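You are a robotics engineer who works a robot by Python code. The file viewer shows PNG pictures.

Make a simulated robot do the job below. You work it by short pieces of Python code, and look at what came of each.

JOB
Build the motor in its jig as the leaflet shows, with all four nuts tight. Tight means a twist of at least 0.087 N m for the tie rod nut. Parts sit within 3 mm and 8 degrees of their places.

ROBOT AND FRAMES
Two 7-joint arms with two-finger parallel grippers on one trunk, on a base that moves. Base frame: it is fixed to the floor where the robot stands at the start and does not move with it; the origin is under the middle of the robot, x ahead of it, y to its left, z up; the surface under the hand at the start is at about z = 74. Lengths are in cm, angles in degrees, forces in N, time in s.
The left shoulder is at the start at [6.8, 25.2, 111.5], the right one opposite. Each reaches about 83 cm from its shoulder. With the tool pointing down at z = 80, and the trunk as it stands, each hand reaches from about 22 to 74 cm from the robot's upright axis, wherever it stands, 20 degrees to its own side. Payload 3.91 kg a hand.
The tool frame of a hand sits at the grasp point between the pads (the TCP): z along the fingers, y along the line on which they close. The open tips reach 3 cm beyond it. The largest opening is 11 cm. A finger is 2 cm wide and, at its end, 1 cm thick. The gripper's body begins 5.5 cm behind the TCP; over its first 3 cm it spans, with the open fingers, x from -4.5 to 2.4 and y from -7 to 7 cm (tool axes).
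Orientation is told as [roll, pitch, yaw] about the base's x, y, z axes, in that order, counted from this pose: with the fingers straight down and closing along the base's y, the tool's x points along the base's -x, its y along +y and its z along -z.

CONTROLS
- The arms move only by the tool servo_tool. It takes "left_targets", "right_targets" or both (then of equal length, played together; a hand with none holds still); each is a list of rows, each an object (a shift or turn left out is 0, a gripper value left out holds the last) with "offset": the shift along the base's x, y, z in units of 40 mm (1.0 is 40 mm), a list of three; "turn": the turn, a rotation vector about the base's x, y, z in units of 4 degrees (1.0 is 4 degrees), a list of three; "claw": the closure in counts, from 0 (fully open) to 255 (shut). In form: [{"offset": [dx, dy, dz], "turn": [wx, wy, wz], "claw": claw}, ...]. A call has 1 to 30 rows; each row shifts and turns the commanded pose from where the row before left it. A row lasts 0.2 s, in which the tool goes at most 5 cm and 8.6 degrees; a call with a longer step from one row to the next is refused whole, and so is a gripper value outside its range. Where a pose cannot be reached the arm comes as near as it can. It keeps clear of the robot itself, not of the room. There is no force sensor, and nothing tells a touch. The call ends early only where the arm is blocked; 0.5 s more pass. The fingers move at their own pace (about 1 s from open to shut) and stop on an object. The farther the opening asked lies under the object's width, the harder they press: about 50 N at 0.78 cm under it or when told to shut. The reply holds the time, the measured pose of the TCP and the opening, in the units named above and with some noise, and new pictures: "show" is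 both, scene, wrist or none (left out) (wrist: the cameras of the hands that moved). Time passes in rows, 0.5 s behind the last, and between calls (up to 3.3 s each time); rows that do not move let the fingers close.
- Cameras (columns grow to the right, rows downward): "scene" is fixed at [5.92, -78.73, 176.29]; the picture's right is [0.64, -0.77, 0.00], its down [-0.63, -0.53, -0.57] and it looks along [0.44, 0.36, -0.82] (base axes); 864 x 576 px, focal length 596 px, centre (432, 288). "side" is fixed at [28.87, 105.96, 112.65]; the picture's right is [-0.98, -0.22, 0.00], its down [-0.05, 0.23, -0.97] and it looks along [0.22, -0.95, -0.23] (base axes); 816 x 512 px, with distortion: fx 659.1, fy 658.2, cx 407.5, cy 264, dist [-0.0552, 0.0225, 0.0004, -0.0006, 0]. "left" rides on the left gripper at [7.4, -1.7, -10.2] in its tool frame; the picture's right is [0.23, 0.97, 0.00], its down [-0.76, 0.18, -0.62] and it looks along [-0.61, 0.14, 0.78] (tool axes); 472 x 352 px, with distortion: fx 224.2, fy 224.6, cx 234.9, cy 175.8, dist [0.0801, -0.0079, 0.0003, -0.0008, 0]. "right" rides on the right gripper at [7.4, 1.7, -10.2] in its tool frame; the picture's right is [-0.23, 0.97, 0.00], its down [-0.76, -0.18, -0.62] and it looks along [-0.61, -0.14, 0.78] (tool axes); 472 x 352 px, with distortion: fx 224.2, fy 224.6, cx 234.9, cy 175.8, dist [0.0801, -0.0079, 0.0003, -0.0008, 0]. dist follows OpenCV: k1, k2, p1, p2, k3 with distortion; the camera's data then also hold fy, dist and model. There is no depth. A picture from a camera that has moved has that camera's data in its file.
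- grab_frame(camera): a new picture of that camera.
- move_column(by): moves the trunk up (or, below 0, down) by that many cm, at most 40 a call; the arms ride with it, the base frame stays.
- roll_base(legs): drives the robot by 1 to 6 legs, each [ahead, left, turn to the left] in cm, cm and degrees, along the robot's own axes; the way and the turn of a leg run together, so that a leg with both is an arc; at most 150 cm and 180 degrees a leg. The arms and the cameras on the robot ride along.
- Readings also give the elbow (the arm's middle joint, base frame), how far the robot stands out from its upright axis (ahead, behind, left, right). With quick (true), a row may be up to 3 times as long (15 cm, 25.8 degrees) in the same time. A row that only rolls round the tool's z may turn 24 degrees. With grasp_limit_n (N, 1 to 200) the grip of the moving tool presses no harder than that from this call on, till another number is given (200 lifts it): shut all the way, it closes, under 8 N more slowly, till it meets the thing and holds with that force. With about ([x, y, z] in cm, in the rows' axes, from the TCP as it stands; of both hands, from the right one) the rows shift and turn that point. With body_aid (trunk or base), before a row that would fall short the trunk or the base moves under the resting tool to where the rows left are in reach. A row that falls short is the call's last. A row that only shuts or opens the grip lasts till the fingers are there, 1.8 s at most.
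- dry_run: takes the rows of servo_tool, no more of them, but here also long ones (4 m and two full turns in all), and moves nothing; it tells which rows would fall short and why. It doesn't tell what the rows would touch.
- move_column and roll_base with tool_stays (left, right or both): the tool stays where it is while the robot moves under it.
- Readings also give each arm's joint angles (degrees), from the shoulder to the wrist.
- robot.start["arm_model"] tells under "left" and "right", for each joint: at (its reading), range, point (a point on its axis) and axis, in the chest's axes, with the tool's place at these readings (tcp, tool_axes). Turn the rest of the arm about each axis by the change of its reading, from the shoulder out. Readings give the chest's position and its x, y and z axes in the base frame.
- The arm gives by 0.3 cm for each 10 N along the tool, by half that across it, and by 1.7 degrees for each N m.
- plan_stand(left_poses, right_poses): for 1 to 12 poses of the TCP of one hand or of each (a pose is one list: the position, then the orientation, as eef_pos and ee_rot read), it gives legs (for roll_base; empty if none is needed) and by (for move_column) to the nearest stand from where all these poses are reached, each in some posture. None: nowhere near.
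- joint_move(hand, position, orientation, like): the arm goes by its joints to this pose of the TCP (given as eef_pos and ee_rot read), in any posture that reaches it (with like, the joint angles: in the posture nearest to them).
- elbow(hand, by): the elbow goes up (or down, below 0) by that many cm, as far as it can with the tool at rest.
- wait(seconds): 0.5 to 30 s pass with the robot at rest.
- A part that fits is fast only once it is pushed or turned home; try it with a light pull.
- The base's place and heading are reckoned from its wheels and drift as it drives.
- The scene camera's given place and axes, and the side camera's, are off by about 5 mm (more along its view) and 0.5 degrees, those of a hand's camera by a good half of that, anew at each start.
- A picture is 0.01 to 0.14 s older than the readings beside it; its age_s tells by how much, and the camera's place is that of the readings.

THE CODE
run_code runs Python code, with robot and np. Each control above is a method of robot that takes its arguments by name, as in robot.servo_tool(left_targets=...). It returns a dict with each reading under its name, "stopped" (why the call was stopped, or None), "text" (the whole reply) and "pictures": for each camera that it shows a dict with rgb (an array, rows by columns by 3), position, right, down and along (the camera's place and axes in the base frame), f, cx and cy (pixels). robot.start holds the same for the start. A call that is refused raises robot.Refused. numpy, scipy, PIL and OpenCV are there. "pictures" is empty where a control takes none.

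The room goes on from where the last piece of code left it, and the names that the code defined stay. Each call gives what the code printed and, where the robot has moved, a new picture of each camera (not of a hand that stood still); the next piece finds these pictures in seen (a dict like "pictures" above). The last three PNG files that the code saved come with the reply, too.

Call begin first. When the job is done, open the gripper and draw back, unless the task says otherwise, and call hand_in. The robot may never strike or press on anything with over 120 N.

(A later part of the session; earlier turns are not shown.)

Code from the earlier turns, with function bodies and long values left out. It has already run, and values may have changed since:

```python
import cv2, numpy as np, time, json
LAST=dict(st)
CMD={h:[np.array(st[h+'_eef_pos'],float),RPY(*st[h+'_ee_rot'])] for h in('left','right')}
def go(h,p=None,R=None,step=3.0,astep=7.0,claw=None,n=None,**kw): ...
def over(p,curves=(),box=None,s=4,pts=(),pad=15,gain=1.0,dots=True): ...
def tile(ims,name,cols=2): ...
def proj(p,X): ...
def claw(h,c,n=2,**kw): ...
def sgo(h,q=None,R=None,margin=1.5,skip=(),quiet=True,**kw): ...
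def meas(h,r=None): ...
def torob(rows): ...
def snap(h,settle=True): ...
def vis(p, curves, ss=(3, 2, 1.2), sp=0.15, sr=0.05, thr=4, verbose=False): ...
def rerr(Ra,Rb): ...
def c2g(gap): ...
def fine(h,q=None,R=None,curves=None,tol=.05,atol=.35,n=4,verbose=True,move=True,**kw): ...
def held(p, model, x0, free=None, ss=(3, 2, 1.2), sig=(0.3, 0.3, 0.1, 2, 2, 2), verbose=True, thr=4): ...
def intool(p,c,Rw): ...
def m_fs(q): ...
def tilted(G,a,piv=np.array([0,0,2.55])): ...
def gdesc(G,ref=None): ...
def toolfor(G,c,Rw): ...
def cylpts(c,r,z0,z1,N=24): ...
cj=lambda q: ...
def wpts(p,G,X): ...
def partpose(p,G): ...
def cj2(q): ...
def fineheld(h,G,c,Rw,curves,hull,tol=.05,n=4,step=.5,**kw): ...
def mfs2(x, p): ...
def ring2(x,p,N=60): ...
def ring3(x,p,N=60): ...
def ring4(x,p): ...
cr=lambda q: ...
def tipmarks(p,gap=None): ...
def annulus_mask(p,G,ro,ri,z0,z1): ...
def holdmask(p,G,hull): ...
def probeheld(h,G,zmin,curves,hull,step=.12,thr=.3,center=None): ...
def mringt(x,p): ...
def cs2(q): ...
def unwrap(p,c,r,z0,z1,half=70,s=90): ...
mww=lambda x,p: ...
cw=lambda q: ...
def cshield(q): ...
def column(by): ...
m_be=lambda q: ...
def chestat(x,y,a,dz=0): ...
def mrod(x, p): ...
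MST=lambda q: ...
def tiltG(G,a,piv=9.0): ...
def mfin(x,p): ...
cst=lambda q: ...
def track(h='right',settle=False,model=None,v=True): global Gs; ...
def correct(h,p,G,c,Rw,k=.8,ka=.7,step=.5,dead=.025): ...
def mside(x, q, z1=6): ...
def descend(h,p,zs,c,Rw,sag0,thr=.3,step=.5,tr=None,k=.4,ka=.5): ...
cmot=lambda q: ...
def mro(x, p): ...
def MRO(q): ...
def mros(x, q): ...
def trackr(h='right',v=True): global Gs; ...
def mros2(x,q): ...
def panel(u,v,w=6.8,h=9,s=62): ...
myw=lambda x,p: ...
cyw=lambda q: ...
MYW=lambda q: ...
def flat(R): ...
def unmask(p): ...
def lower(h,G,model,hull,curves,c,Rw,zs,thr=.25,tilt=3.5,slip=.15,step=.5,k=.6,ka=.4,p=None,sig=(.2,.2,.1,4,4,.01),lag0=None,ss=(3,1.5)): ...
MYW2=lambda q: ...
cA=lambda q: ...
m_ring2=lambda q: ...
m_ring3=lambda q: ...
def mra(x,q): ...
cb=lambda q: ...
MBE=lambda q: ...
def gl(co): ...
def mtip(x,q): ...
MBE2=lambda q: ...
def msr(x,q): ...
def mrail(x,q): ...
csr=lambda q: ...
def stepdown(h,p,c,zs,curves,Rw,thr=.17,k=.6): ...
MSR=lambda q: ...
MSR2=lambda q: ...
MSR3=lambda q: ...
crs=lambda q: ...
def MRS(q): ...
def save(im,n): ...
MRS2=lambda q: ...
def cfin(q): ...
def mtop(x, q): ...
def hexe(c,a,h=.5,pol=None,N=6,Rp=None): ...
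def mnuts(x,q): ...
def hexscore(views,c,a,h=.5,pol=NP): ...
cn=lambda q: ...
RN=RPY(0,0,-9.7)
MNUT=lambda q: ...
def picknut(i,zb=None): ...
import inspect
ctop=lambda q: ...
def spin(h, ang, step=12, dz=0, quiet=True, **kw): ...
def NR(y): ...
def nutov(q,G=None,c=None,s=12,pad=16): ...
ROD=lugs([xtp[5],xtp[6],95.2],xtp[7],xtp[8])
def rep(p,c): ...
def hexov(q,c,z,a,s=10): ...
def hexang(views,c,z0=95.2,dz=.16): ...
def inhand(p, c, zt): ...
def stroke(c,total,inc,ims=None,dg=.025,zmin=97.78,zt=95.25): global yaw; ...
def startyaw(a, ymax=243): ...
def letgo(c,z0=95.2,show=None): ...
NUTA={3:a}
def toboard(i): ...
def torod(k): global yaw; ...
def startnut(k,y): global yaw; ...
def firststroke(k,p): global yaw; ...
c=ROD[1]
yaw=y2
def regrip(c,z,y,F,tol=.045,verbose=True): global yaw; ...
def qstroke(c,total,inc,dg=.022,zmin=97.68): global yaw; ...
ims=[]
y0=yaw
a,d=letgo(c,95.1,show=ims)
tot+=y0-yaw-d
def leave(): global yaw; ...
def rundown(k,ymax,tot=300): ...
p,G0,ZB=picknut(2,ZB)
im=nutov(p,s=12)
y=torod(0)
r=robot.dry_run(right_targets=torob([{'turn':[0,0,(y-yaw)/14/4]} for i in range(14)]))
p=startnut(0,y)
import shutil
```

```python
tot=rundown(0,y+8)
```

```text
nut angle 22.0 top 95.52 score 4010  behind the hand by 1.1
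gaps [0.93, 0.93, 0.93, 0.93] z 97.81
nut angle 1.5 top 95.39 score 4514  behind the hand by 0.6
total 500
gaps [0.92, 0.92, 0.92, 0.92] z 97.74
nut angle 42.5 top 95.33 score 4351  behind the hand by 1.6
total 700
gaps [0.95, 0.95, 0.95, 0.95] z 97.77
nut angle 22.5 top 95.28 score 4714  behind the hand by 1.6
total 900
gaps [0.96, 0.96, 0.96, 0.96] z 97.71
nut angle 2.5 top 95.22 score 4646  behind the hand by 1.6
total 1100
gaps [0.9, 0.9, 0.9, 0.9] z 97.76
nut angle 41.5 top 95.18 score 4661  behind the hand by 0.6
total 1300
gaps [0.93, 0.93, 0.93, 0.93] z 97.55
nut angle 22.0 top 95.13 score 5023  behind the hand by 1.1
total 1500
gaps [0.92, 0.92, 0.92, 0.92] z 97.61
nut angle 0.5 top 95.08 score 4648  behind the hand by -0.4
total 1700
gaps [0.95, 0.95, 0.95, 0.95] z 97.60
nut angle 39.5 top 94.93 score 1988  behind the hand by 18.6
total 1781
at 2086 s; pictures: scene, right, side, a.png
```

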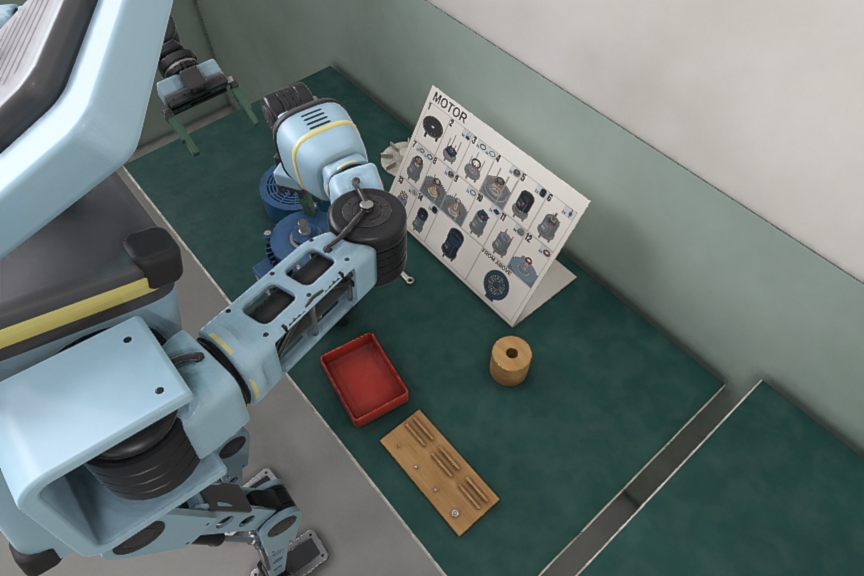

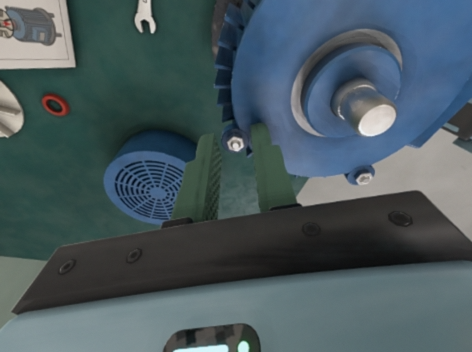

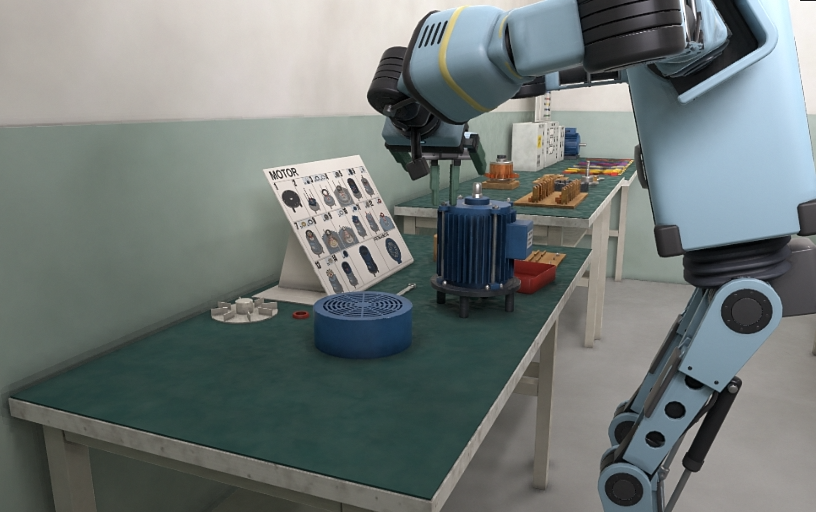

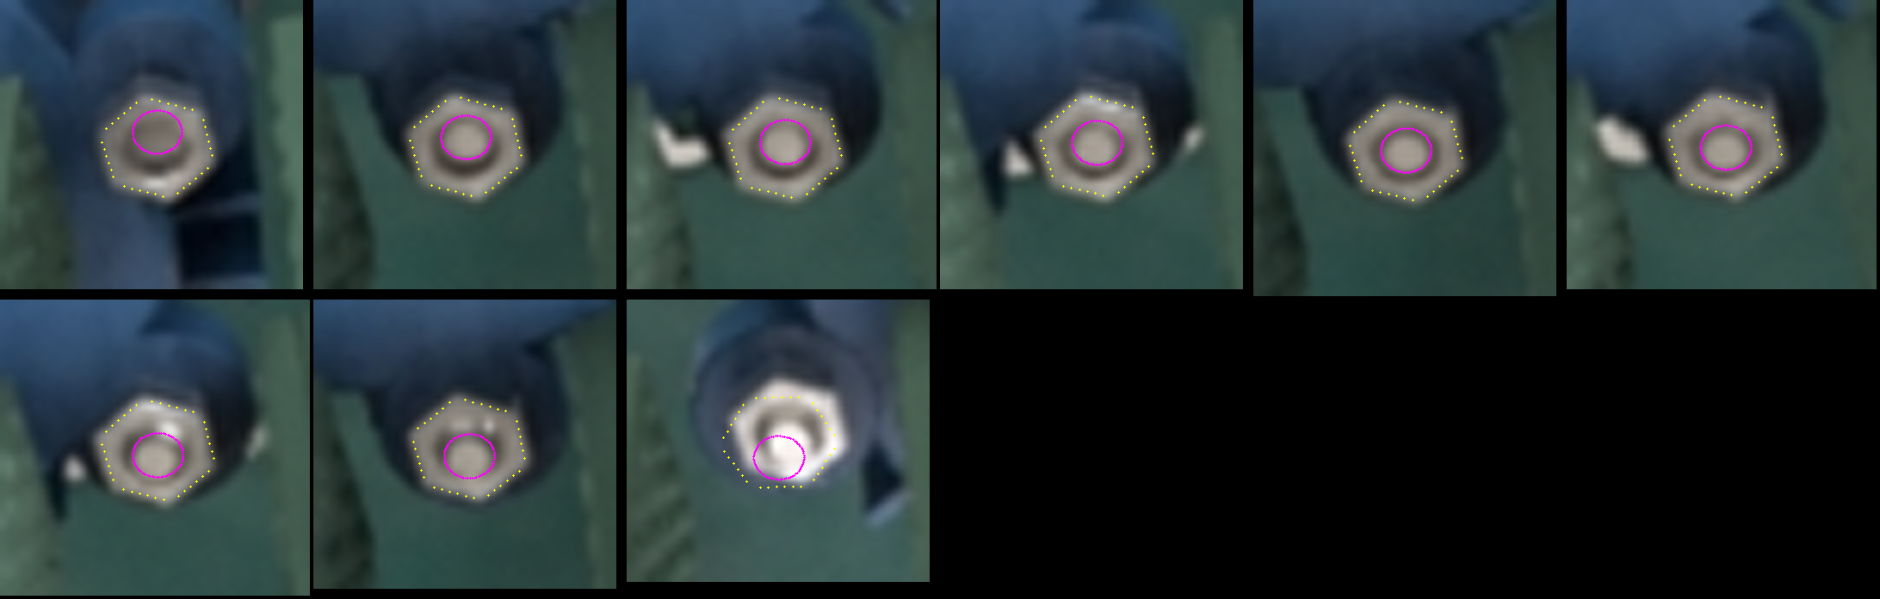

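```python
def hexfit(q,c,z0):
    im=q['rgb'].astype(np.float32);pol=np.array([-.6,-.6,-.4]);g=(im@pol)[...,None].astype(np.float32)
    from scipy.ndimage import map_coordinates
    best=(-1e9,);sh=np.array([(u,v) for u in np.arange(-3,3.01,.5) for v in np.arange(-3,3.01,.5)])
    def sc(a,sh):
        E=hexe([*c[:2],z0],a,N=8);X=np.vstack([e[0] for e in E]);n=(np.vstack([e[1] for e in E])-X)/.05
        ui=proj(q,X-.06*n)[None]+sh[:,None];uo=proj(q,X+.08*n)[None]+sh[:,None]
        f=lambda u: map_coordinates(g[...,0],[u[...,1],u[...,0]],order=1,mode='nearest')
        s=np.clip(f(uo)-f(ui),-50,130).sum(1);i=s.argmax();return s[i],a,tuple(sh[i])
    b=max(sc(a,sh) for a in np.arange(0,60,3));sh2=np.array(b[2])+np.array([(u,v) for u in np.arange(-.5,.51,.125) for v in np.arange(-.5,.51,.125)])
    R=[sc(a,sh2) for a in b[1]+np.arange(-7,7.1,1)];s=np.array([r[0] for r in R]);aa=np.array([r[1] for r in R]);k=np.polyfit(aa-b[1],s,2);b2=max(R)
    a=b[1]+np.clip(-k[1]/2/k[0],-5,5) if k[0]<0 else b2[1]
    return round(a%60,1),np.array(b2[2]),int(b2[0])
def letgo(c,z0=95.1,show=None):
    claw('right',c2g(2.2),n=1,grasp_limit_n=200);q=vis(snap('right'),ctop,sp=.1);a,sh,s=hexfit(q,c,z0)
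    d=(a-(yaw+30)+30)%60-30
    print('nut angle %.1f shift %s score %d  behind the hand by %.1f'%(a,np.round(sh,1),s,d))
    if show is not None:
        q2=dict(q);q2['cx']=q['cx']+sh[0];q2['cy']=q['cy']+sh[1];show.append(hexov(q2,c,z0,a,s=8))
    return a,d
c=ROD[0];ims=[];a,d=letgo(c,show=ims);tot=1800
assert abs(d)<5
p,im=regrip(c,97.66,startyaw((yaw+30)%60,y+8),15);y0=yaw
res=qstroke(c,104,8)
a,d=letgo(c,95.1,show=ims);tot+=y0-yaw-d;print(tot);NUTA[0]=a
tile(ims,'a.png',6)
```

```text
nut angle 27.5 shift [ 1.5 -2.9] score 6237  behind the hand by 6.6
Traceback (most recent call last):
  File "code186", line 22, in <module>
    assert abs(d)<5
           ^^^^^^^^
AssertionError
at 2087 s; pictures: scene, side
```

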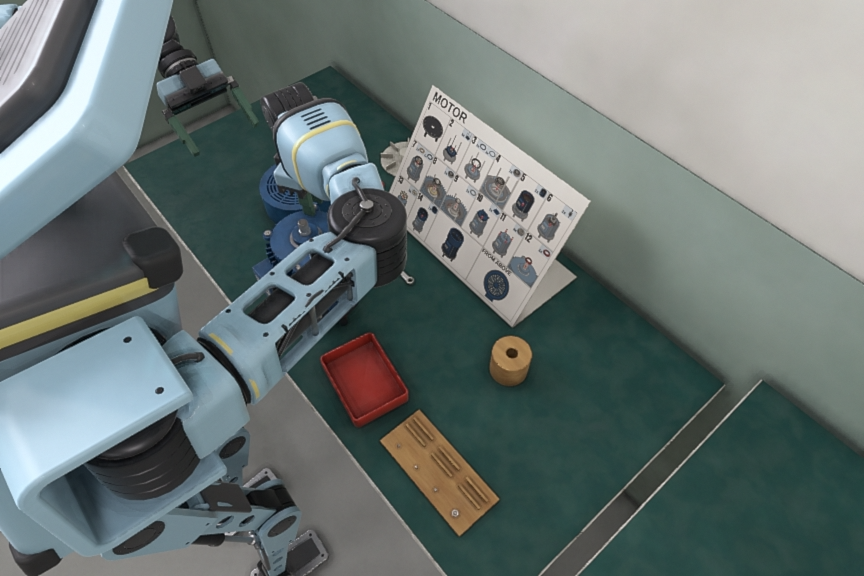

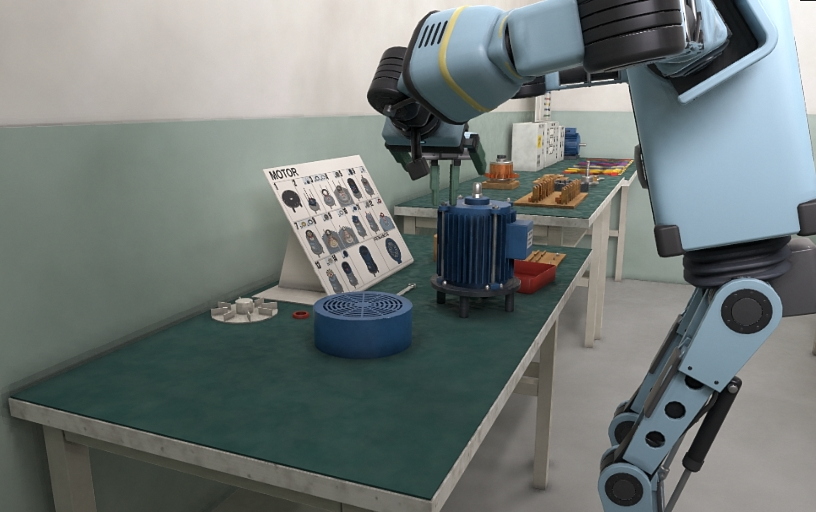

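```python
q0=snap('right');q=vis(q0,ctop,sp=.1);print(q['d'],q['mad'],q['n'],q0['T'],q['T'])
big=[over(q,ctop(q),s=3)]
go('right',[*CMD['right'][0][:2],97.95],quiet=True)
for yy in (150,190,230):
    spin('right',yy-yaw,step=20);yaw=yy;a,d=letgo(c,show=ims)
tile(ims,'a.png',6);tile(big,'b.png',1)
```

```text
[-0.1   0.01 -0.04 -0.   -0.01  0.03] 0.6810298938900832 85 [ 49.19 -14.69  97.62] [ 49.09 -14.69  97.58]
nut angle 39.6 shift [0.2 0.1] score 6240  behind the hand by -20.4
nut angle 22.6 shift [0.1 0.1] score 5442  behind the hand by -17.4
nut angle 21.9 shift [0.  0.8] score 6240  behind the hand by 1.9
at 2094 s; pictures: scene, right, side, a.png, b.png
```

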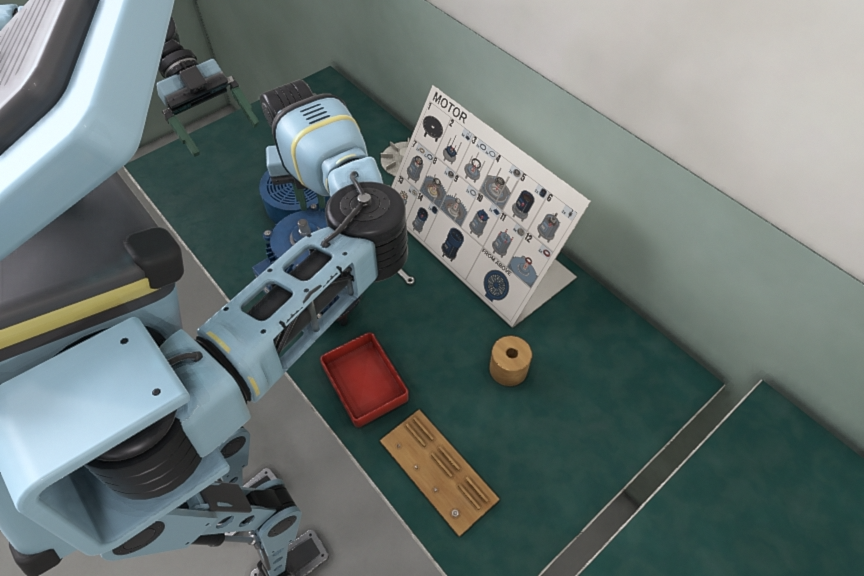

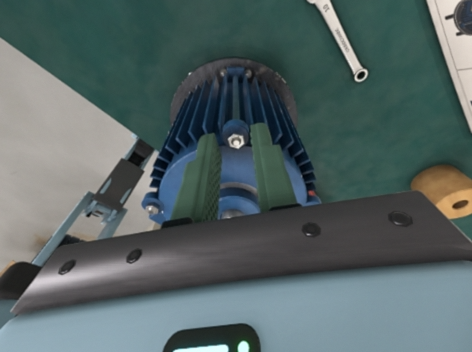

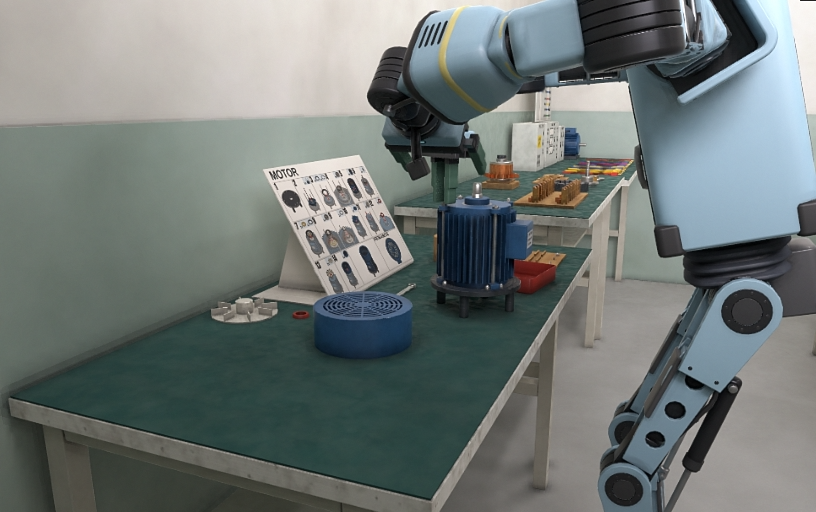

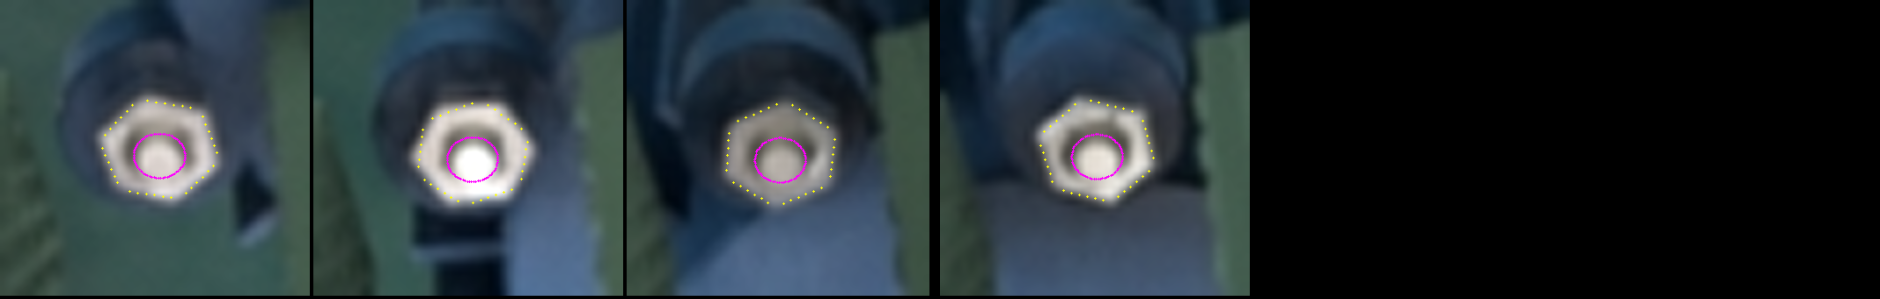

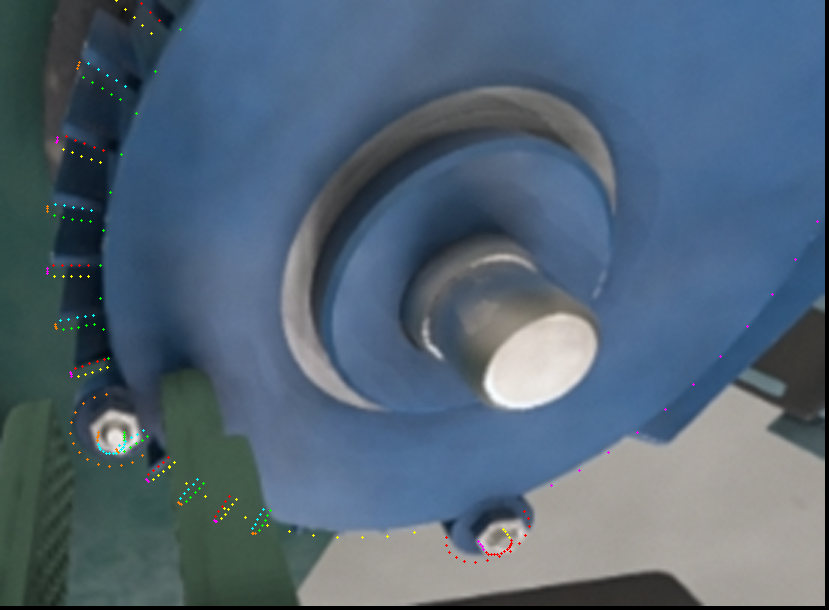

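```python
src=inspect.getsource(hexfit).replace('np.clip(f(uo)-f(ui),-50,130)','(f(uo)-f(ui))')
exec(src)
a,d=letgo(c,show=ims)
p,im=regrip(c,97.66,230.9,15);y0=yaw;ims=[im]
res=qstroke(c,104,8)
a,d=letgo(c,95.1,show=ims);tot=1800+y0-yaw-d;print(tot);NUTA[0]=a
tile(ims,'a.png',6)
```

```text
nut angle 20.2 shift [-0.1  0.6] score 9028  behind the hand by 0.2
regrip err [ 0.03 -0.02 -0.06] yaw 230.9 z 97.604 off [-0.    0.04] lag [ 0.06  0.1  -0.01] [0.04 0.14 0.07] gap 0.93 J7 -158.7 mad 0.26 n 174
RESISTS [0.93, 0.93, 0.93, 0.92, 0.92, 0.92, 0.97]
nut angle 30.3 shift [0.2 0.2] score 7589  behind the hand by 5.4
1850.6
at 2108 s; pictures: scene, right, side, a.png
```

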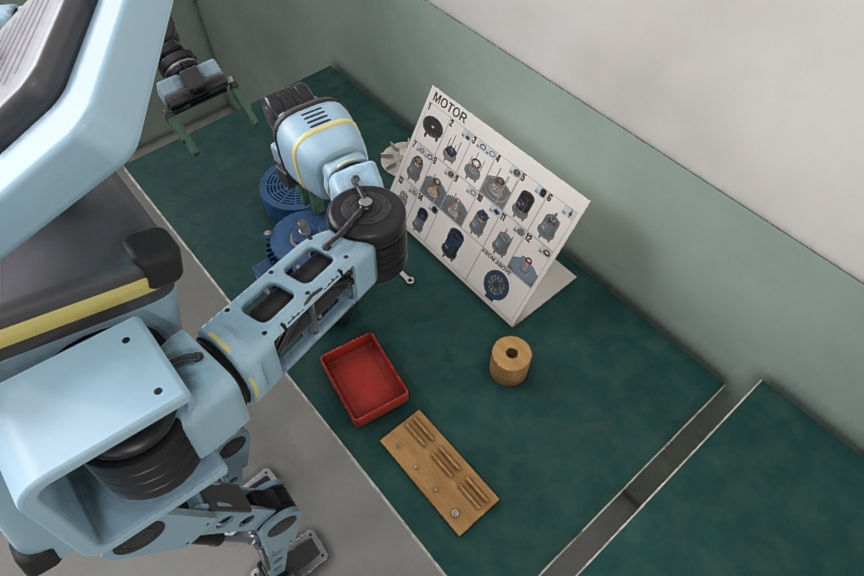

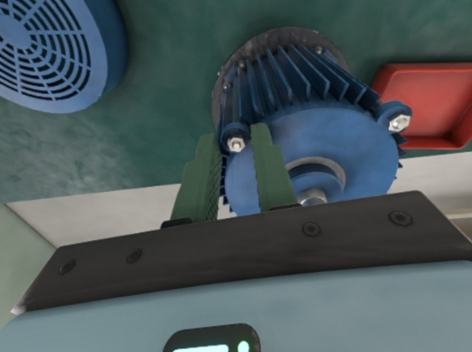

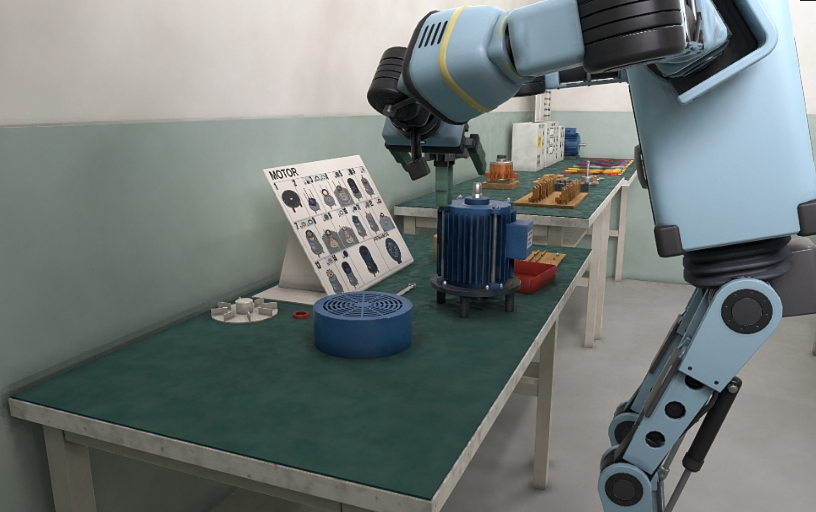

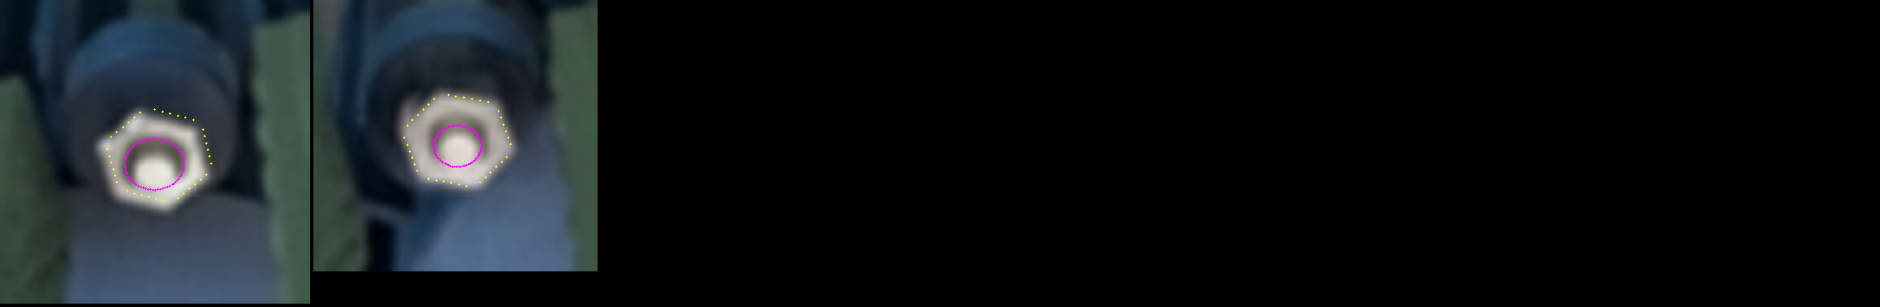

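```python
leave();toboard(3)
p,G0,ZB=picknut(3,ZB);im=nutov(p,s=12)
y=torod(2)
r=robot.dry_run(right_targets=torob([{'turn':[0,0,(y-yaw)/14/4]} for i in range(14)]));print(r['text'])
tile([im,nutov(snap('right'),s=12)],'a.png',2)
```

```text
fine right [ 27.53 -66.16  78.8 ] err [0.01, -0.033, 0.037] [-0.18  0.05 -0.13] it 1 mad 0.13 n 36 [72.2, 77.1, -102.8, 112.7, 62.1, -53.9, 45.6] [6.58, -77.9, 117.3]
z 78.00 off [ 0.03 -0.02] [-0.18  0.07 -0.01] lag [ 0.02 -0.01  0.03]
z 77.64 off [ 0.06 -0.04] [-0.17  0.03 -0.06] lag [ 0.07 -0.04 -0.07]
0.92
  t [0.064, 0.038, 2.481] axis in tool [0.01, -0.17] lug az 179.94
right pos [ 37.54 -22.64 100.1 ] rpy [-0.2  0.  -9.8] gap 0.92 err [-0.25 -0.03 -0.2 ] [-0.2   0.03  0.01] J [97.6, 9.4, -90.3, 112.1, 83.1, -91.4, 102.4] t 2135.1
start yaw 250.7
every row is in reach
at 2136 s; pictures: scene, right, side, a.png
```

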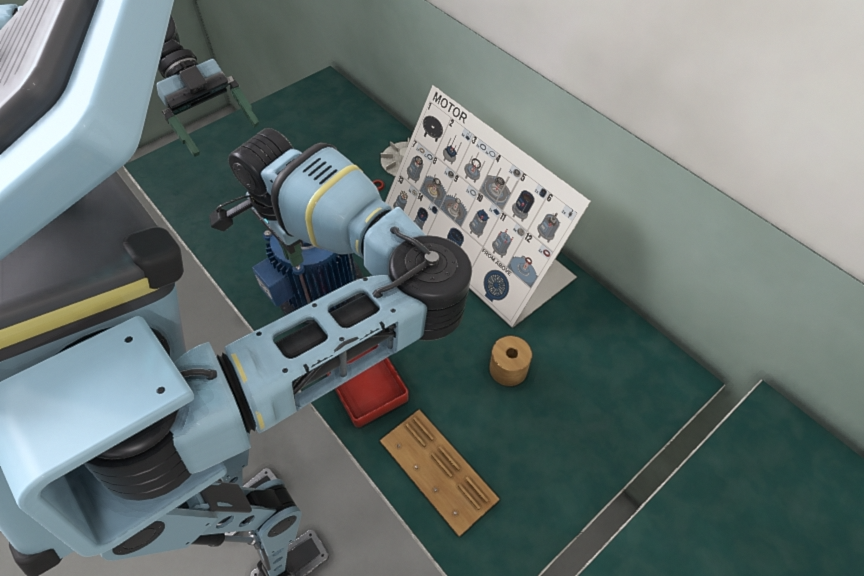

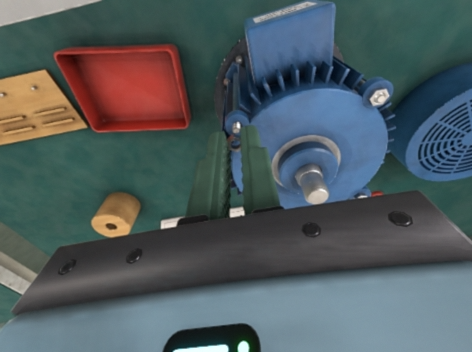

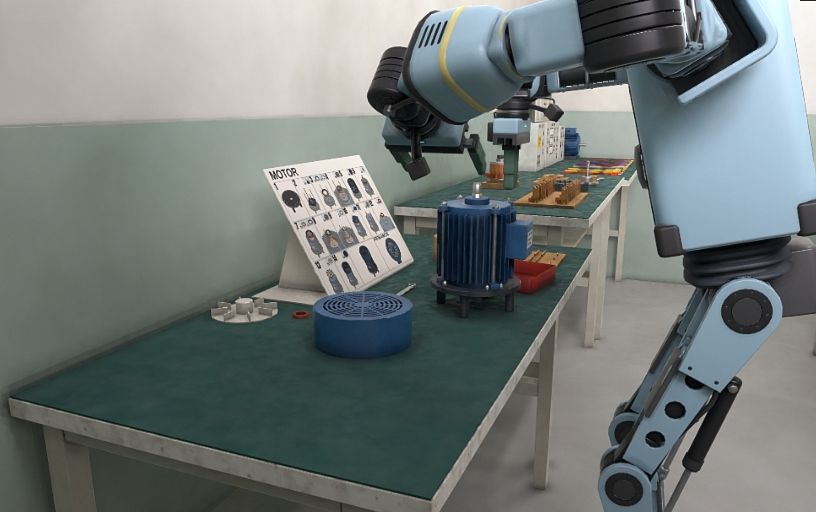

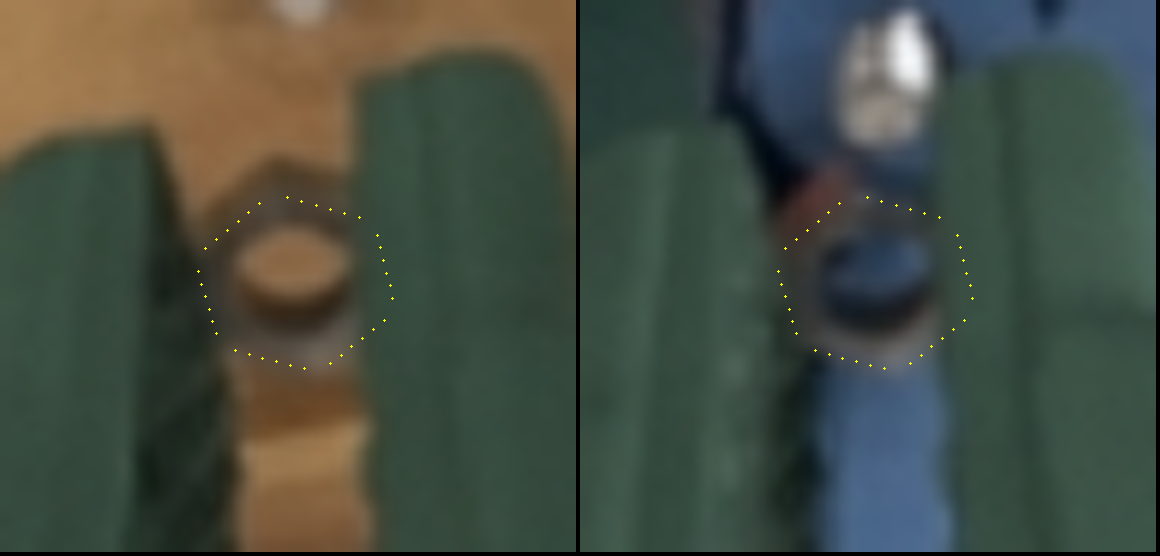

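```python
p=startnut(2,y);shutil.copy('a.png','b.png')
print(p['T'],p['T']-CMD['right'][0])
```

```text
fine right [ 37.79 -22.61  98.9 ] err [0.047, -0.051, -0.004] [ 0.1   0.19 -0.16] it 4 mad 0.43 n 100 [103.5, 9.0, -98.0, 111.3, 86.2, -82.7, -158.0] [36.23, -53.13, 121.87]
z 98.58 off [0.03 0.06] [ 0.05  0.19 -0.12] lag [ 0.03  0.06 -0.02]
z 98.45 off [0.04 0.06] [ 0.1   0.21 -0.14] lag [0.05 0.1  0.01]
z 98.28 off [-0.04 -0.02] [ 0.1   0.19 -0.07] lag [-0.    0.06 -0.01]
z 98.14 off [-0.05 -0.01] [ 0.13  0.15 -0.14] lag [-0.03  0.07 -0.07]
z 98.15 off [-0.03 -0.  ] [ 0.06  0.42 -0.14] lag [-0.04  0.07 -0.02]
z 98.15 off [-0.03  0.01] [-0.03  0.41 -0.17] lag [-0.06  0.08  0.12]
z 98.15 off [-0.04 -0.  ] [ 0.09  0.32 -0.12] lag [-0.09  0.07  0.31]
CONTACT
[ 37.75 -22.61  98.15] [-0.09  0.07  0.31]
at 2155 s; pictures: scene, right, side, a.png, b.png
```

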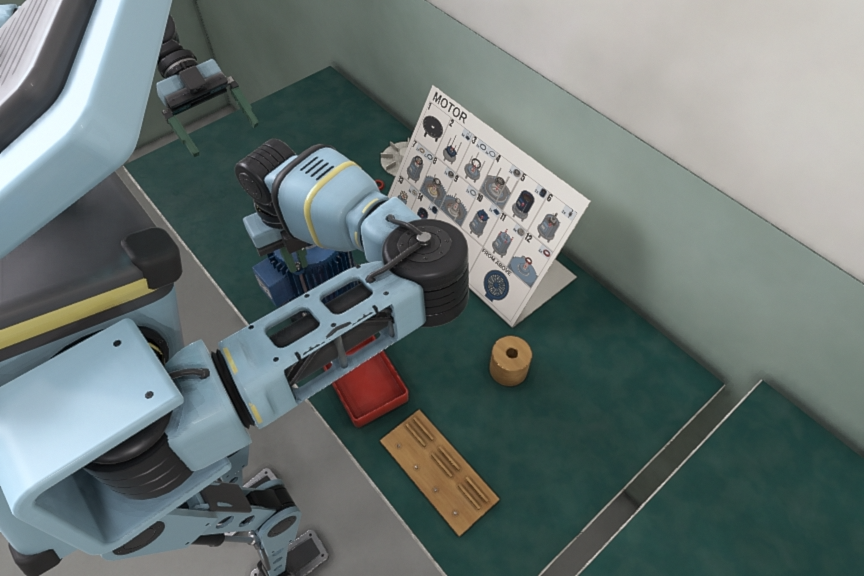

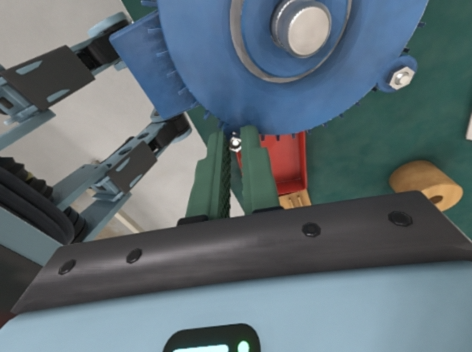

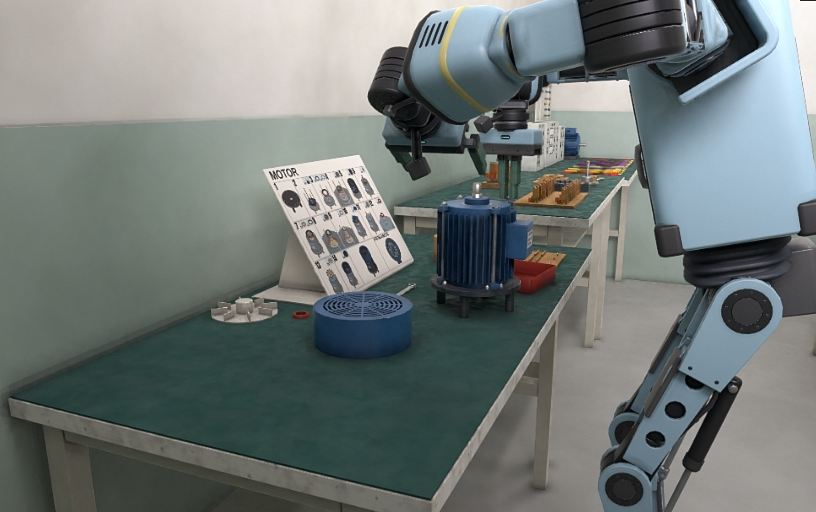

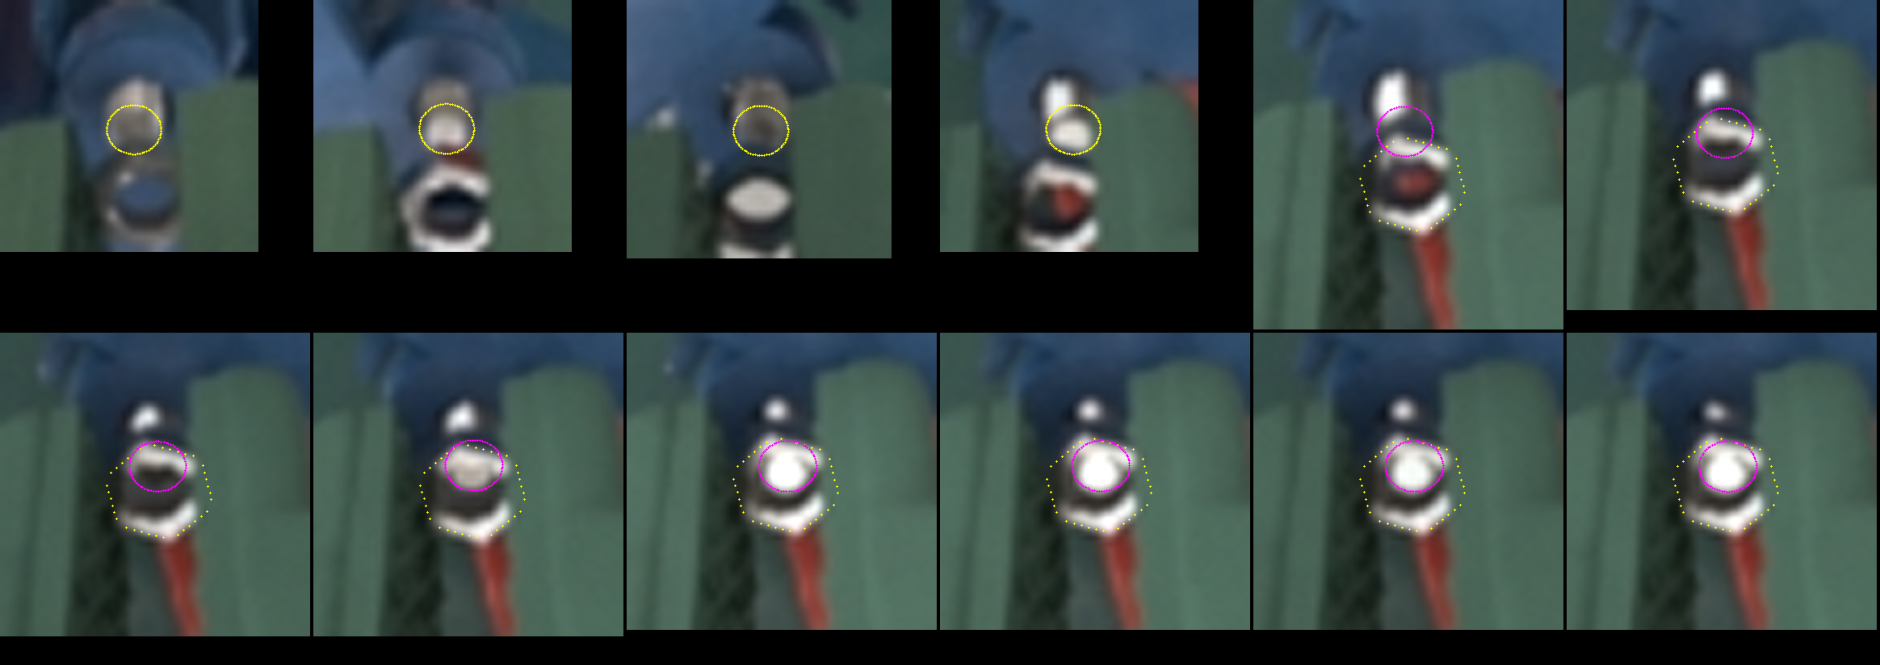

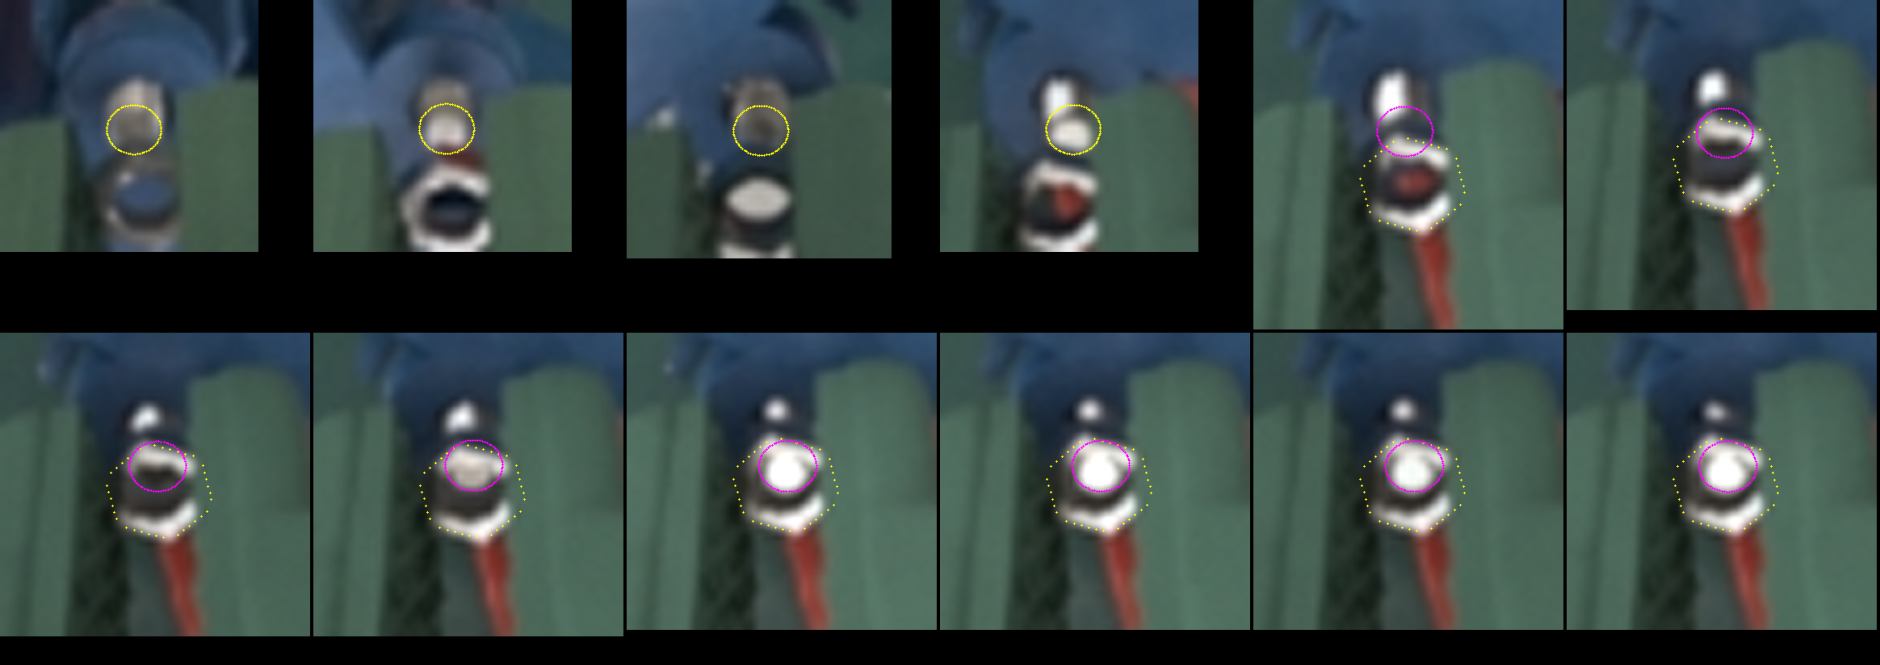

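```python
go('right',CMD['right'][0]+[0,0,.17],quiet=True)
ok=firststroke(2,p);shutil.copy('a.png','b.png')
if ok: tot=rundown(2,y+8)
```

```text
yaw 175.7 z 98.115 off [0.01 0.  ] lag [0.02 0.02 0.13] [ 0.04  0.08 -0.04] gap 0.92 J7 -83.1 mad 0.50 n 104
yaw 100.7 z 98.042 off [0.03 0.04] lag [0.04 0.06 0.08] [-0.11 -0.32 -0.03] gap 0.92 J7 -8.1 mad 0.37 n 213
yaw 25.7 z 98.024 off [0.08 0.01] lag [0.09 0.04 0.08] [-0.21  0.15  0.13] gap 0.92 J7 65.6 mad 0.28 n 165
yaw -49.3 z 98.020 off [ 0.01 -0.02] lag [0.02 0.   0.1 ] [-0.26  0.41 -0.17] gap 0.92 J7 139.9 mad 0.34 n 142
yaw -49.3 z 98.024 off [ 0.02 -0.02] lag [ 0.03  0.   -0.27] [-0.28  0.52 -0.19] gap 0.92 J7 139.9 mad 0.35 n 143
holds
nut angle 39.9 shift [0.2 0. ] score 5586  behind the hand by -0.8
gaps [0.93, 0.93, 0.93, 0.93] z 97.69
nut angle 21.7 shift [0.2 0.4] score 6035  behind the hand by 1.0
total 500
gaps [0.95, 0.95, 0.95, 0.95] z 97.71
nut angle 1.5 shift [0.1 0.4] score 6052  behind the hand by 0.8
total 700
gaps [0.92, 0.92, 0.92, 0.92] z 97.71
nut angle 41.7 shift [0.  0.5] score 6481  behind the hand by 1.0
total 900
gaps [0.94, 0.94, 0.94, 0.94] z 97.62
nut angle 21.8 shift [0.2 0.4] score 5839  behind the hand by 1.1
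total 1100
gaps [0.93, 0.93, 0.93, 0.93] z 97.56
nut angle 1.6 shift [0.1 0.4] score 5755  behind the hand by 0.9
total 1300
gaps [0.92, 0.92, 0.92, 0.92] z 97.53
nut angle 41.2 shift [-0.1  0.5] score 7143  behind the hand by 0.5
total 1500
gaps [0.95, 0.95, 0.95, 0.95] z 97.52
nut angle 22.3 shift [0.2 0.4] score 5428  behind the hand by 1.6
total 1700
gaps [0.93, 0.94, 0.94, 0.94] z 97.52
nut angle 41.6 shift [-0.4 -0.2] score 9392  behind the hand by 0.9
total 1800
RESISTS [0.93, 0.93, 0.93, 0.93, 0.97]
nut angle 8.0 shift [-0.2 -0.4] score 6458  behind the hand by 7.3
total 1833
at 2319 s; pictures: scene, right, side, b.png, a.png
```

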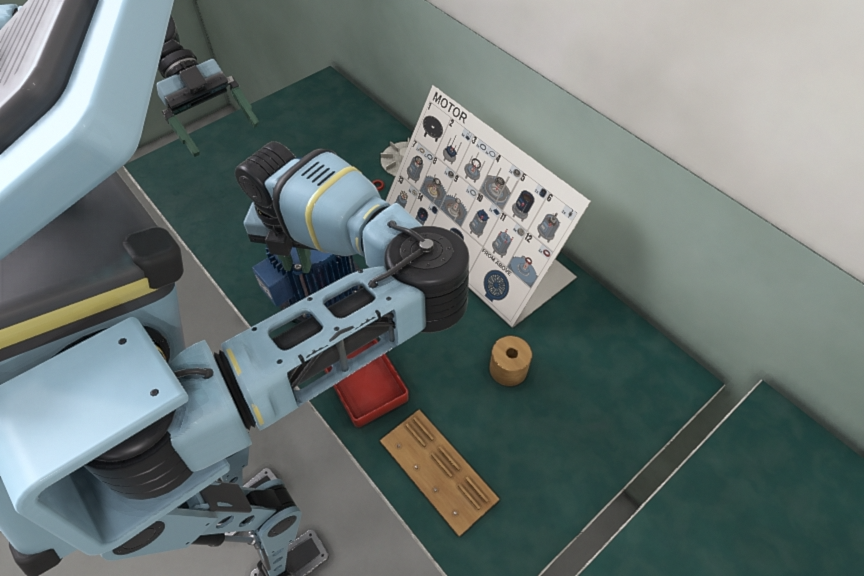

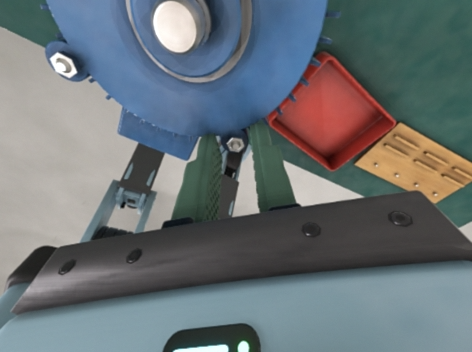

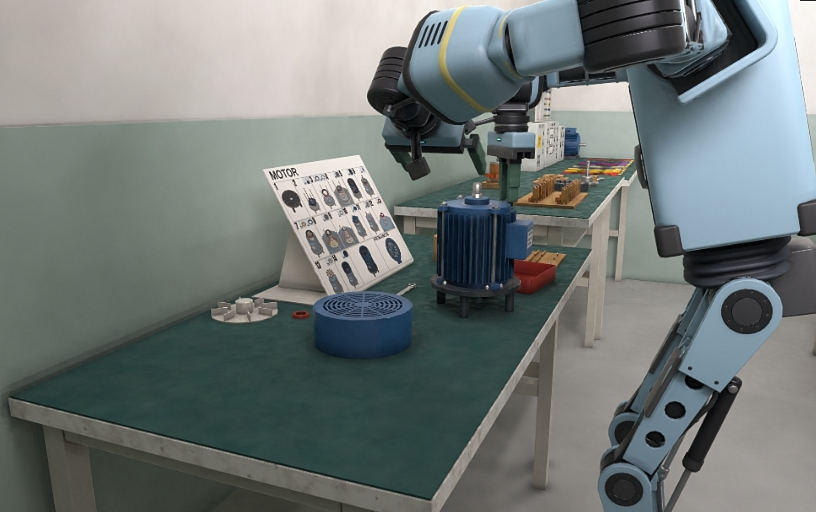

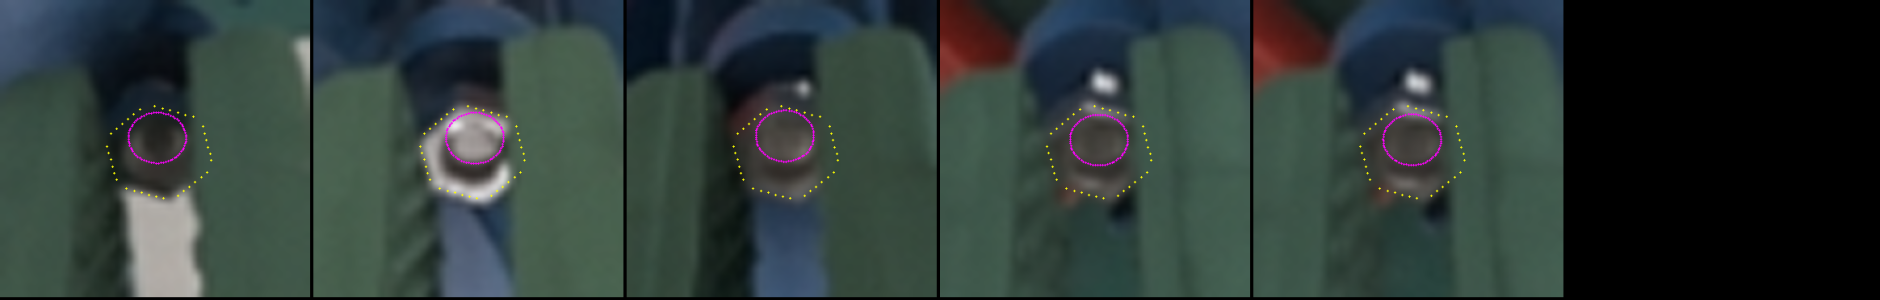

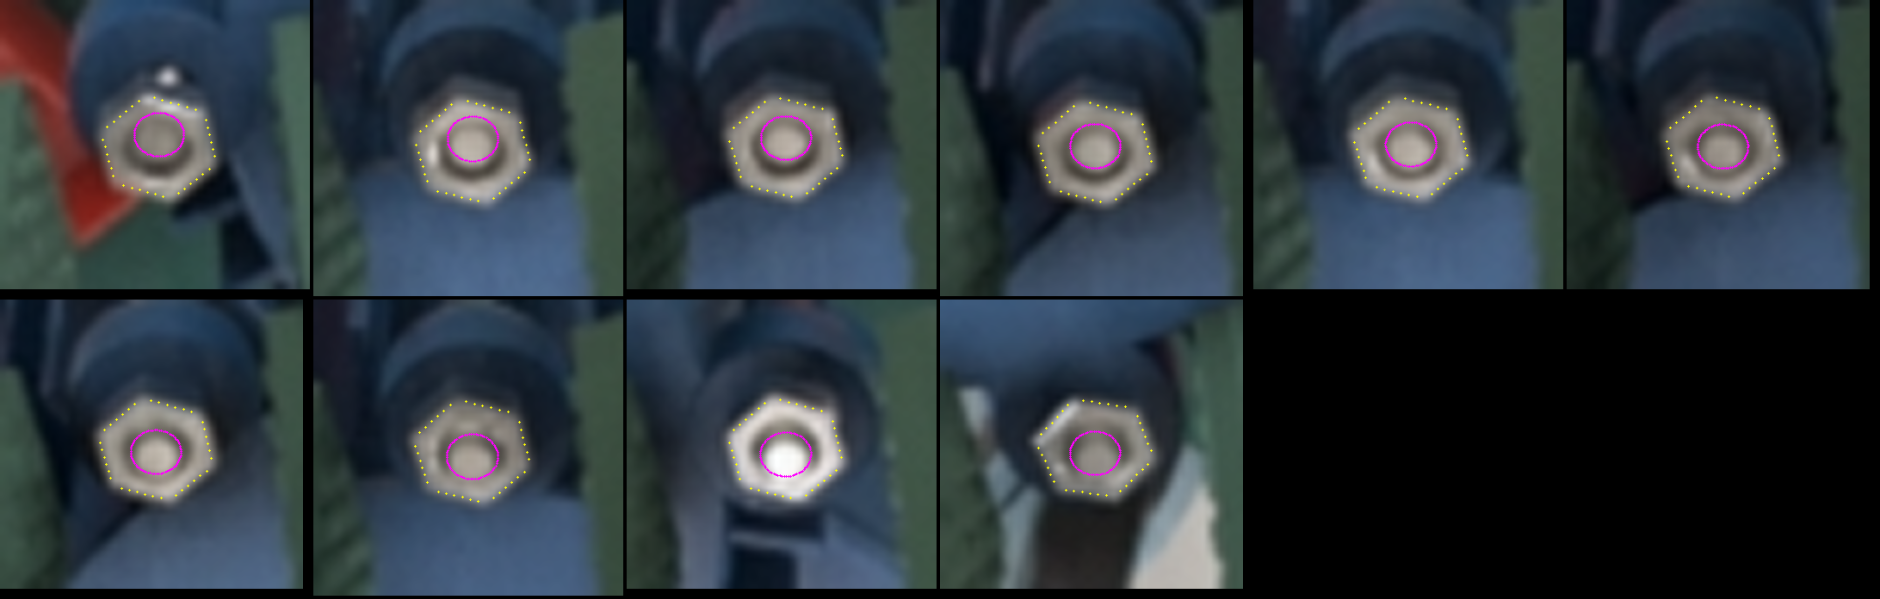

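```python
def tighten(k,a,F,ymax=200,maxturn=45,inc=3,dg=.05,ims=None):
    global yaw
    c=ROD[k]
    p,im=regrip(c,97.64,startyaw(a,ymax),F);y0=yaw;g0=p['gap'];j0=p['J'][6];L=[]
    a0=hexfit(p,c,95.1)[0]
    for i in range(int(maxturn/inc)):
        r=spin('right',-inc,step=8.5);yaw-=inc;g=LAST['right_finger_gap'];t,R=meas('right')
        L.append((int(y0-yaw),g,round(float(rerr(R,CMD['right'][1])[2]),2),round(float(t[2]),2)))
        if r['stopped'] or g>g0+dg or g<g0-.1: break
        g0=min(g0,g)
    print(L)
    if ims is not None: ims.append(nutov(vis(snap('right'),ctop,sp=.1),c=c,s=8))
    a1,d=letgo(c,95.1,show=ims);print('rod',k,'nut turned by %.1f of %.0f'%((a-a1+10)%60-10,y0-yaw));NUTA[k]=a1
    return a1
ims=[]
a=tighten(2,8.0,40,ymax=170,ims=ims)
tile(ims,'a.png',6)
```

```text
regrip err [ 0.02 -0.01 -0.1 ] yaw 158.0 z 97.514 off [0.03 0.06] lag [ 0.03  0.07 -0.13] [0.12 0.04 0.21] gap 0.91 J7 -65.8 mad 0.35 n 102
[(3, 0.91, 0.41, 97.49), (6, 0.91, 0.31, 97.49), (9, 0.91, 0.41, 97.49), (12, 0.91, 0.21, 97.49), (15, 0.91, 0.41, 97.49), (18, 0.91, 0.31, 97.49), (21, 0.91, 0.61, 97.49), (24, 0.92, 0.31, 97.49), (27, 0.92, 0.51, 97.49), (30, 0.92, 0.61, 97.49), (33, 0.92, 0.41, 97.49), (36, 0.92, 0.61, 97.49), (39, 0.93, 0.41, 97.49), (42, 0.93, 0.71, 97.49), (45, 0.93, 0.61, 97.49)]
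nut angle 29.7 shift [-0.2  0.1] score 8729  behind the hand by 6.7
rod 2 nut turned by 38.3 of 45
at 2336 s; pictures: scene, right, side, a.png
```

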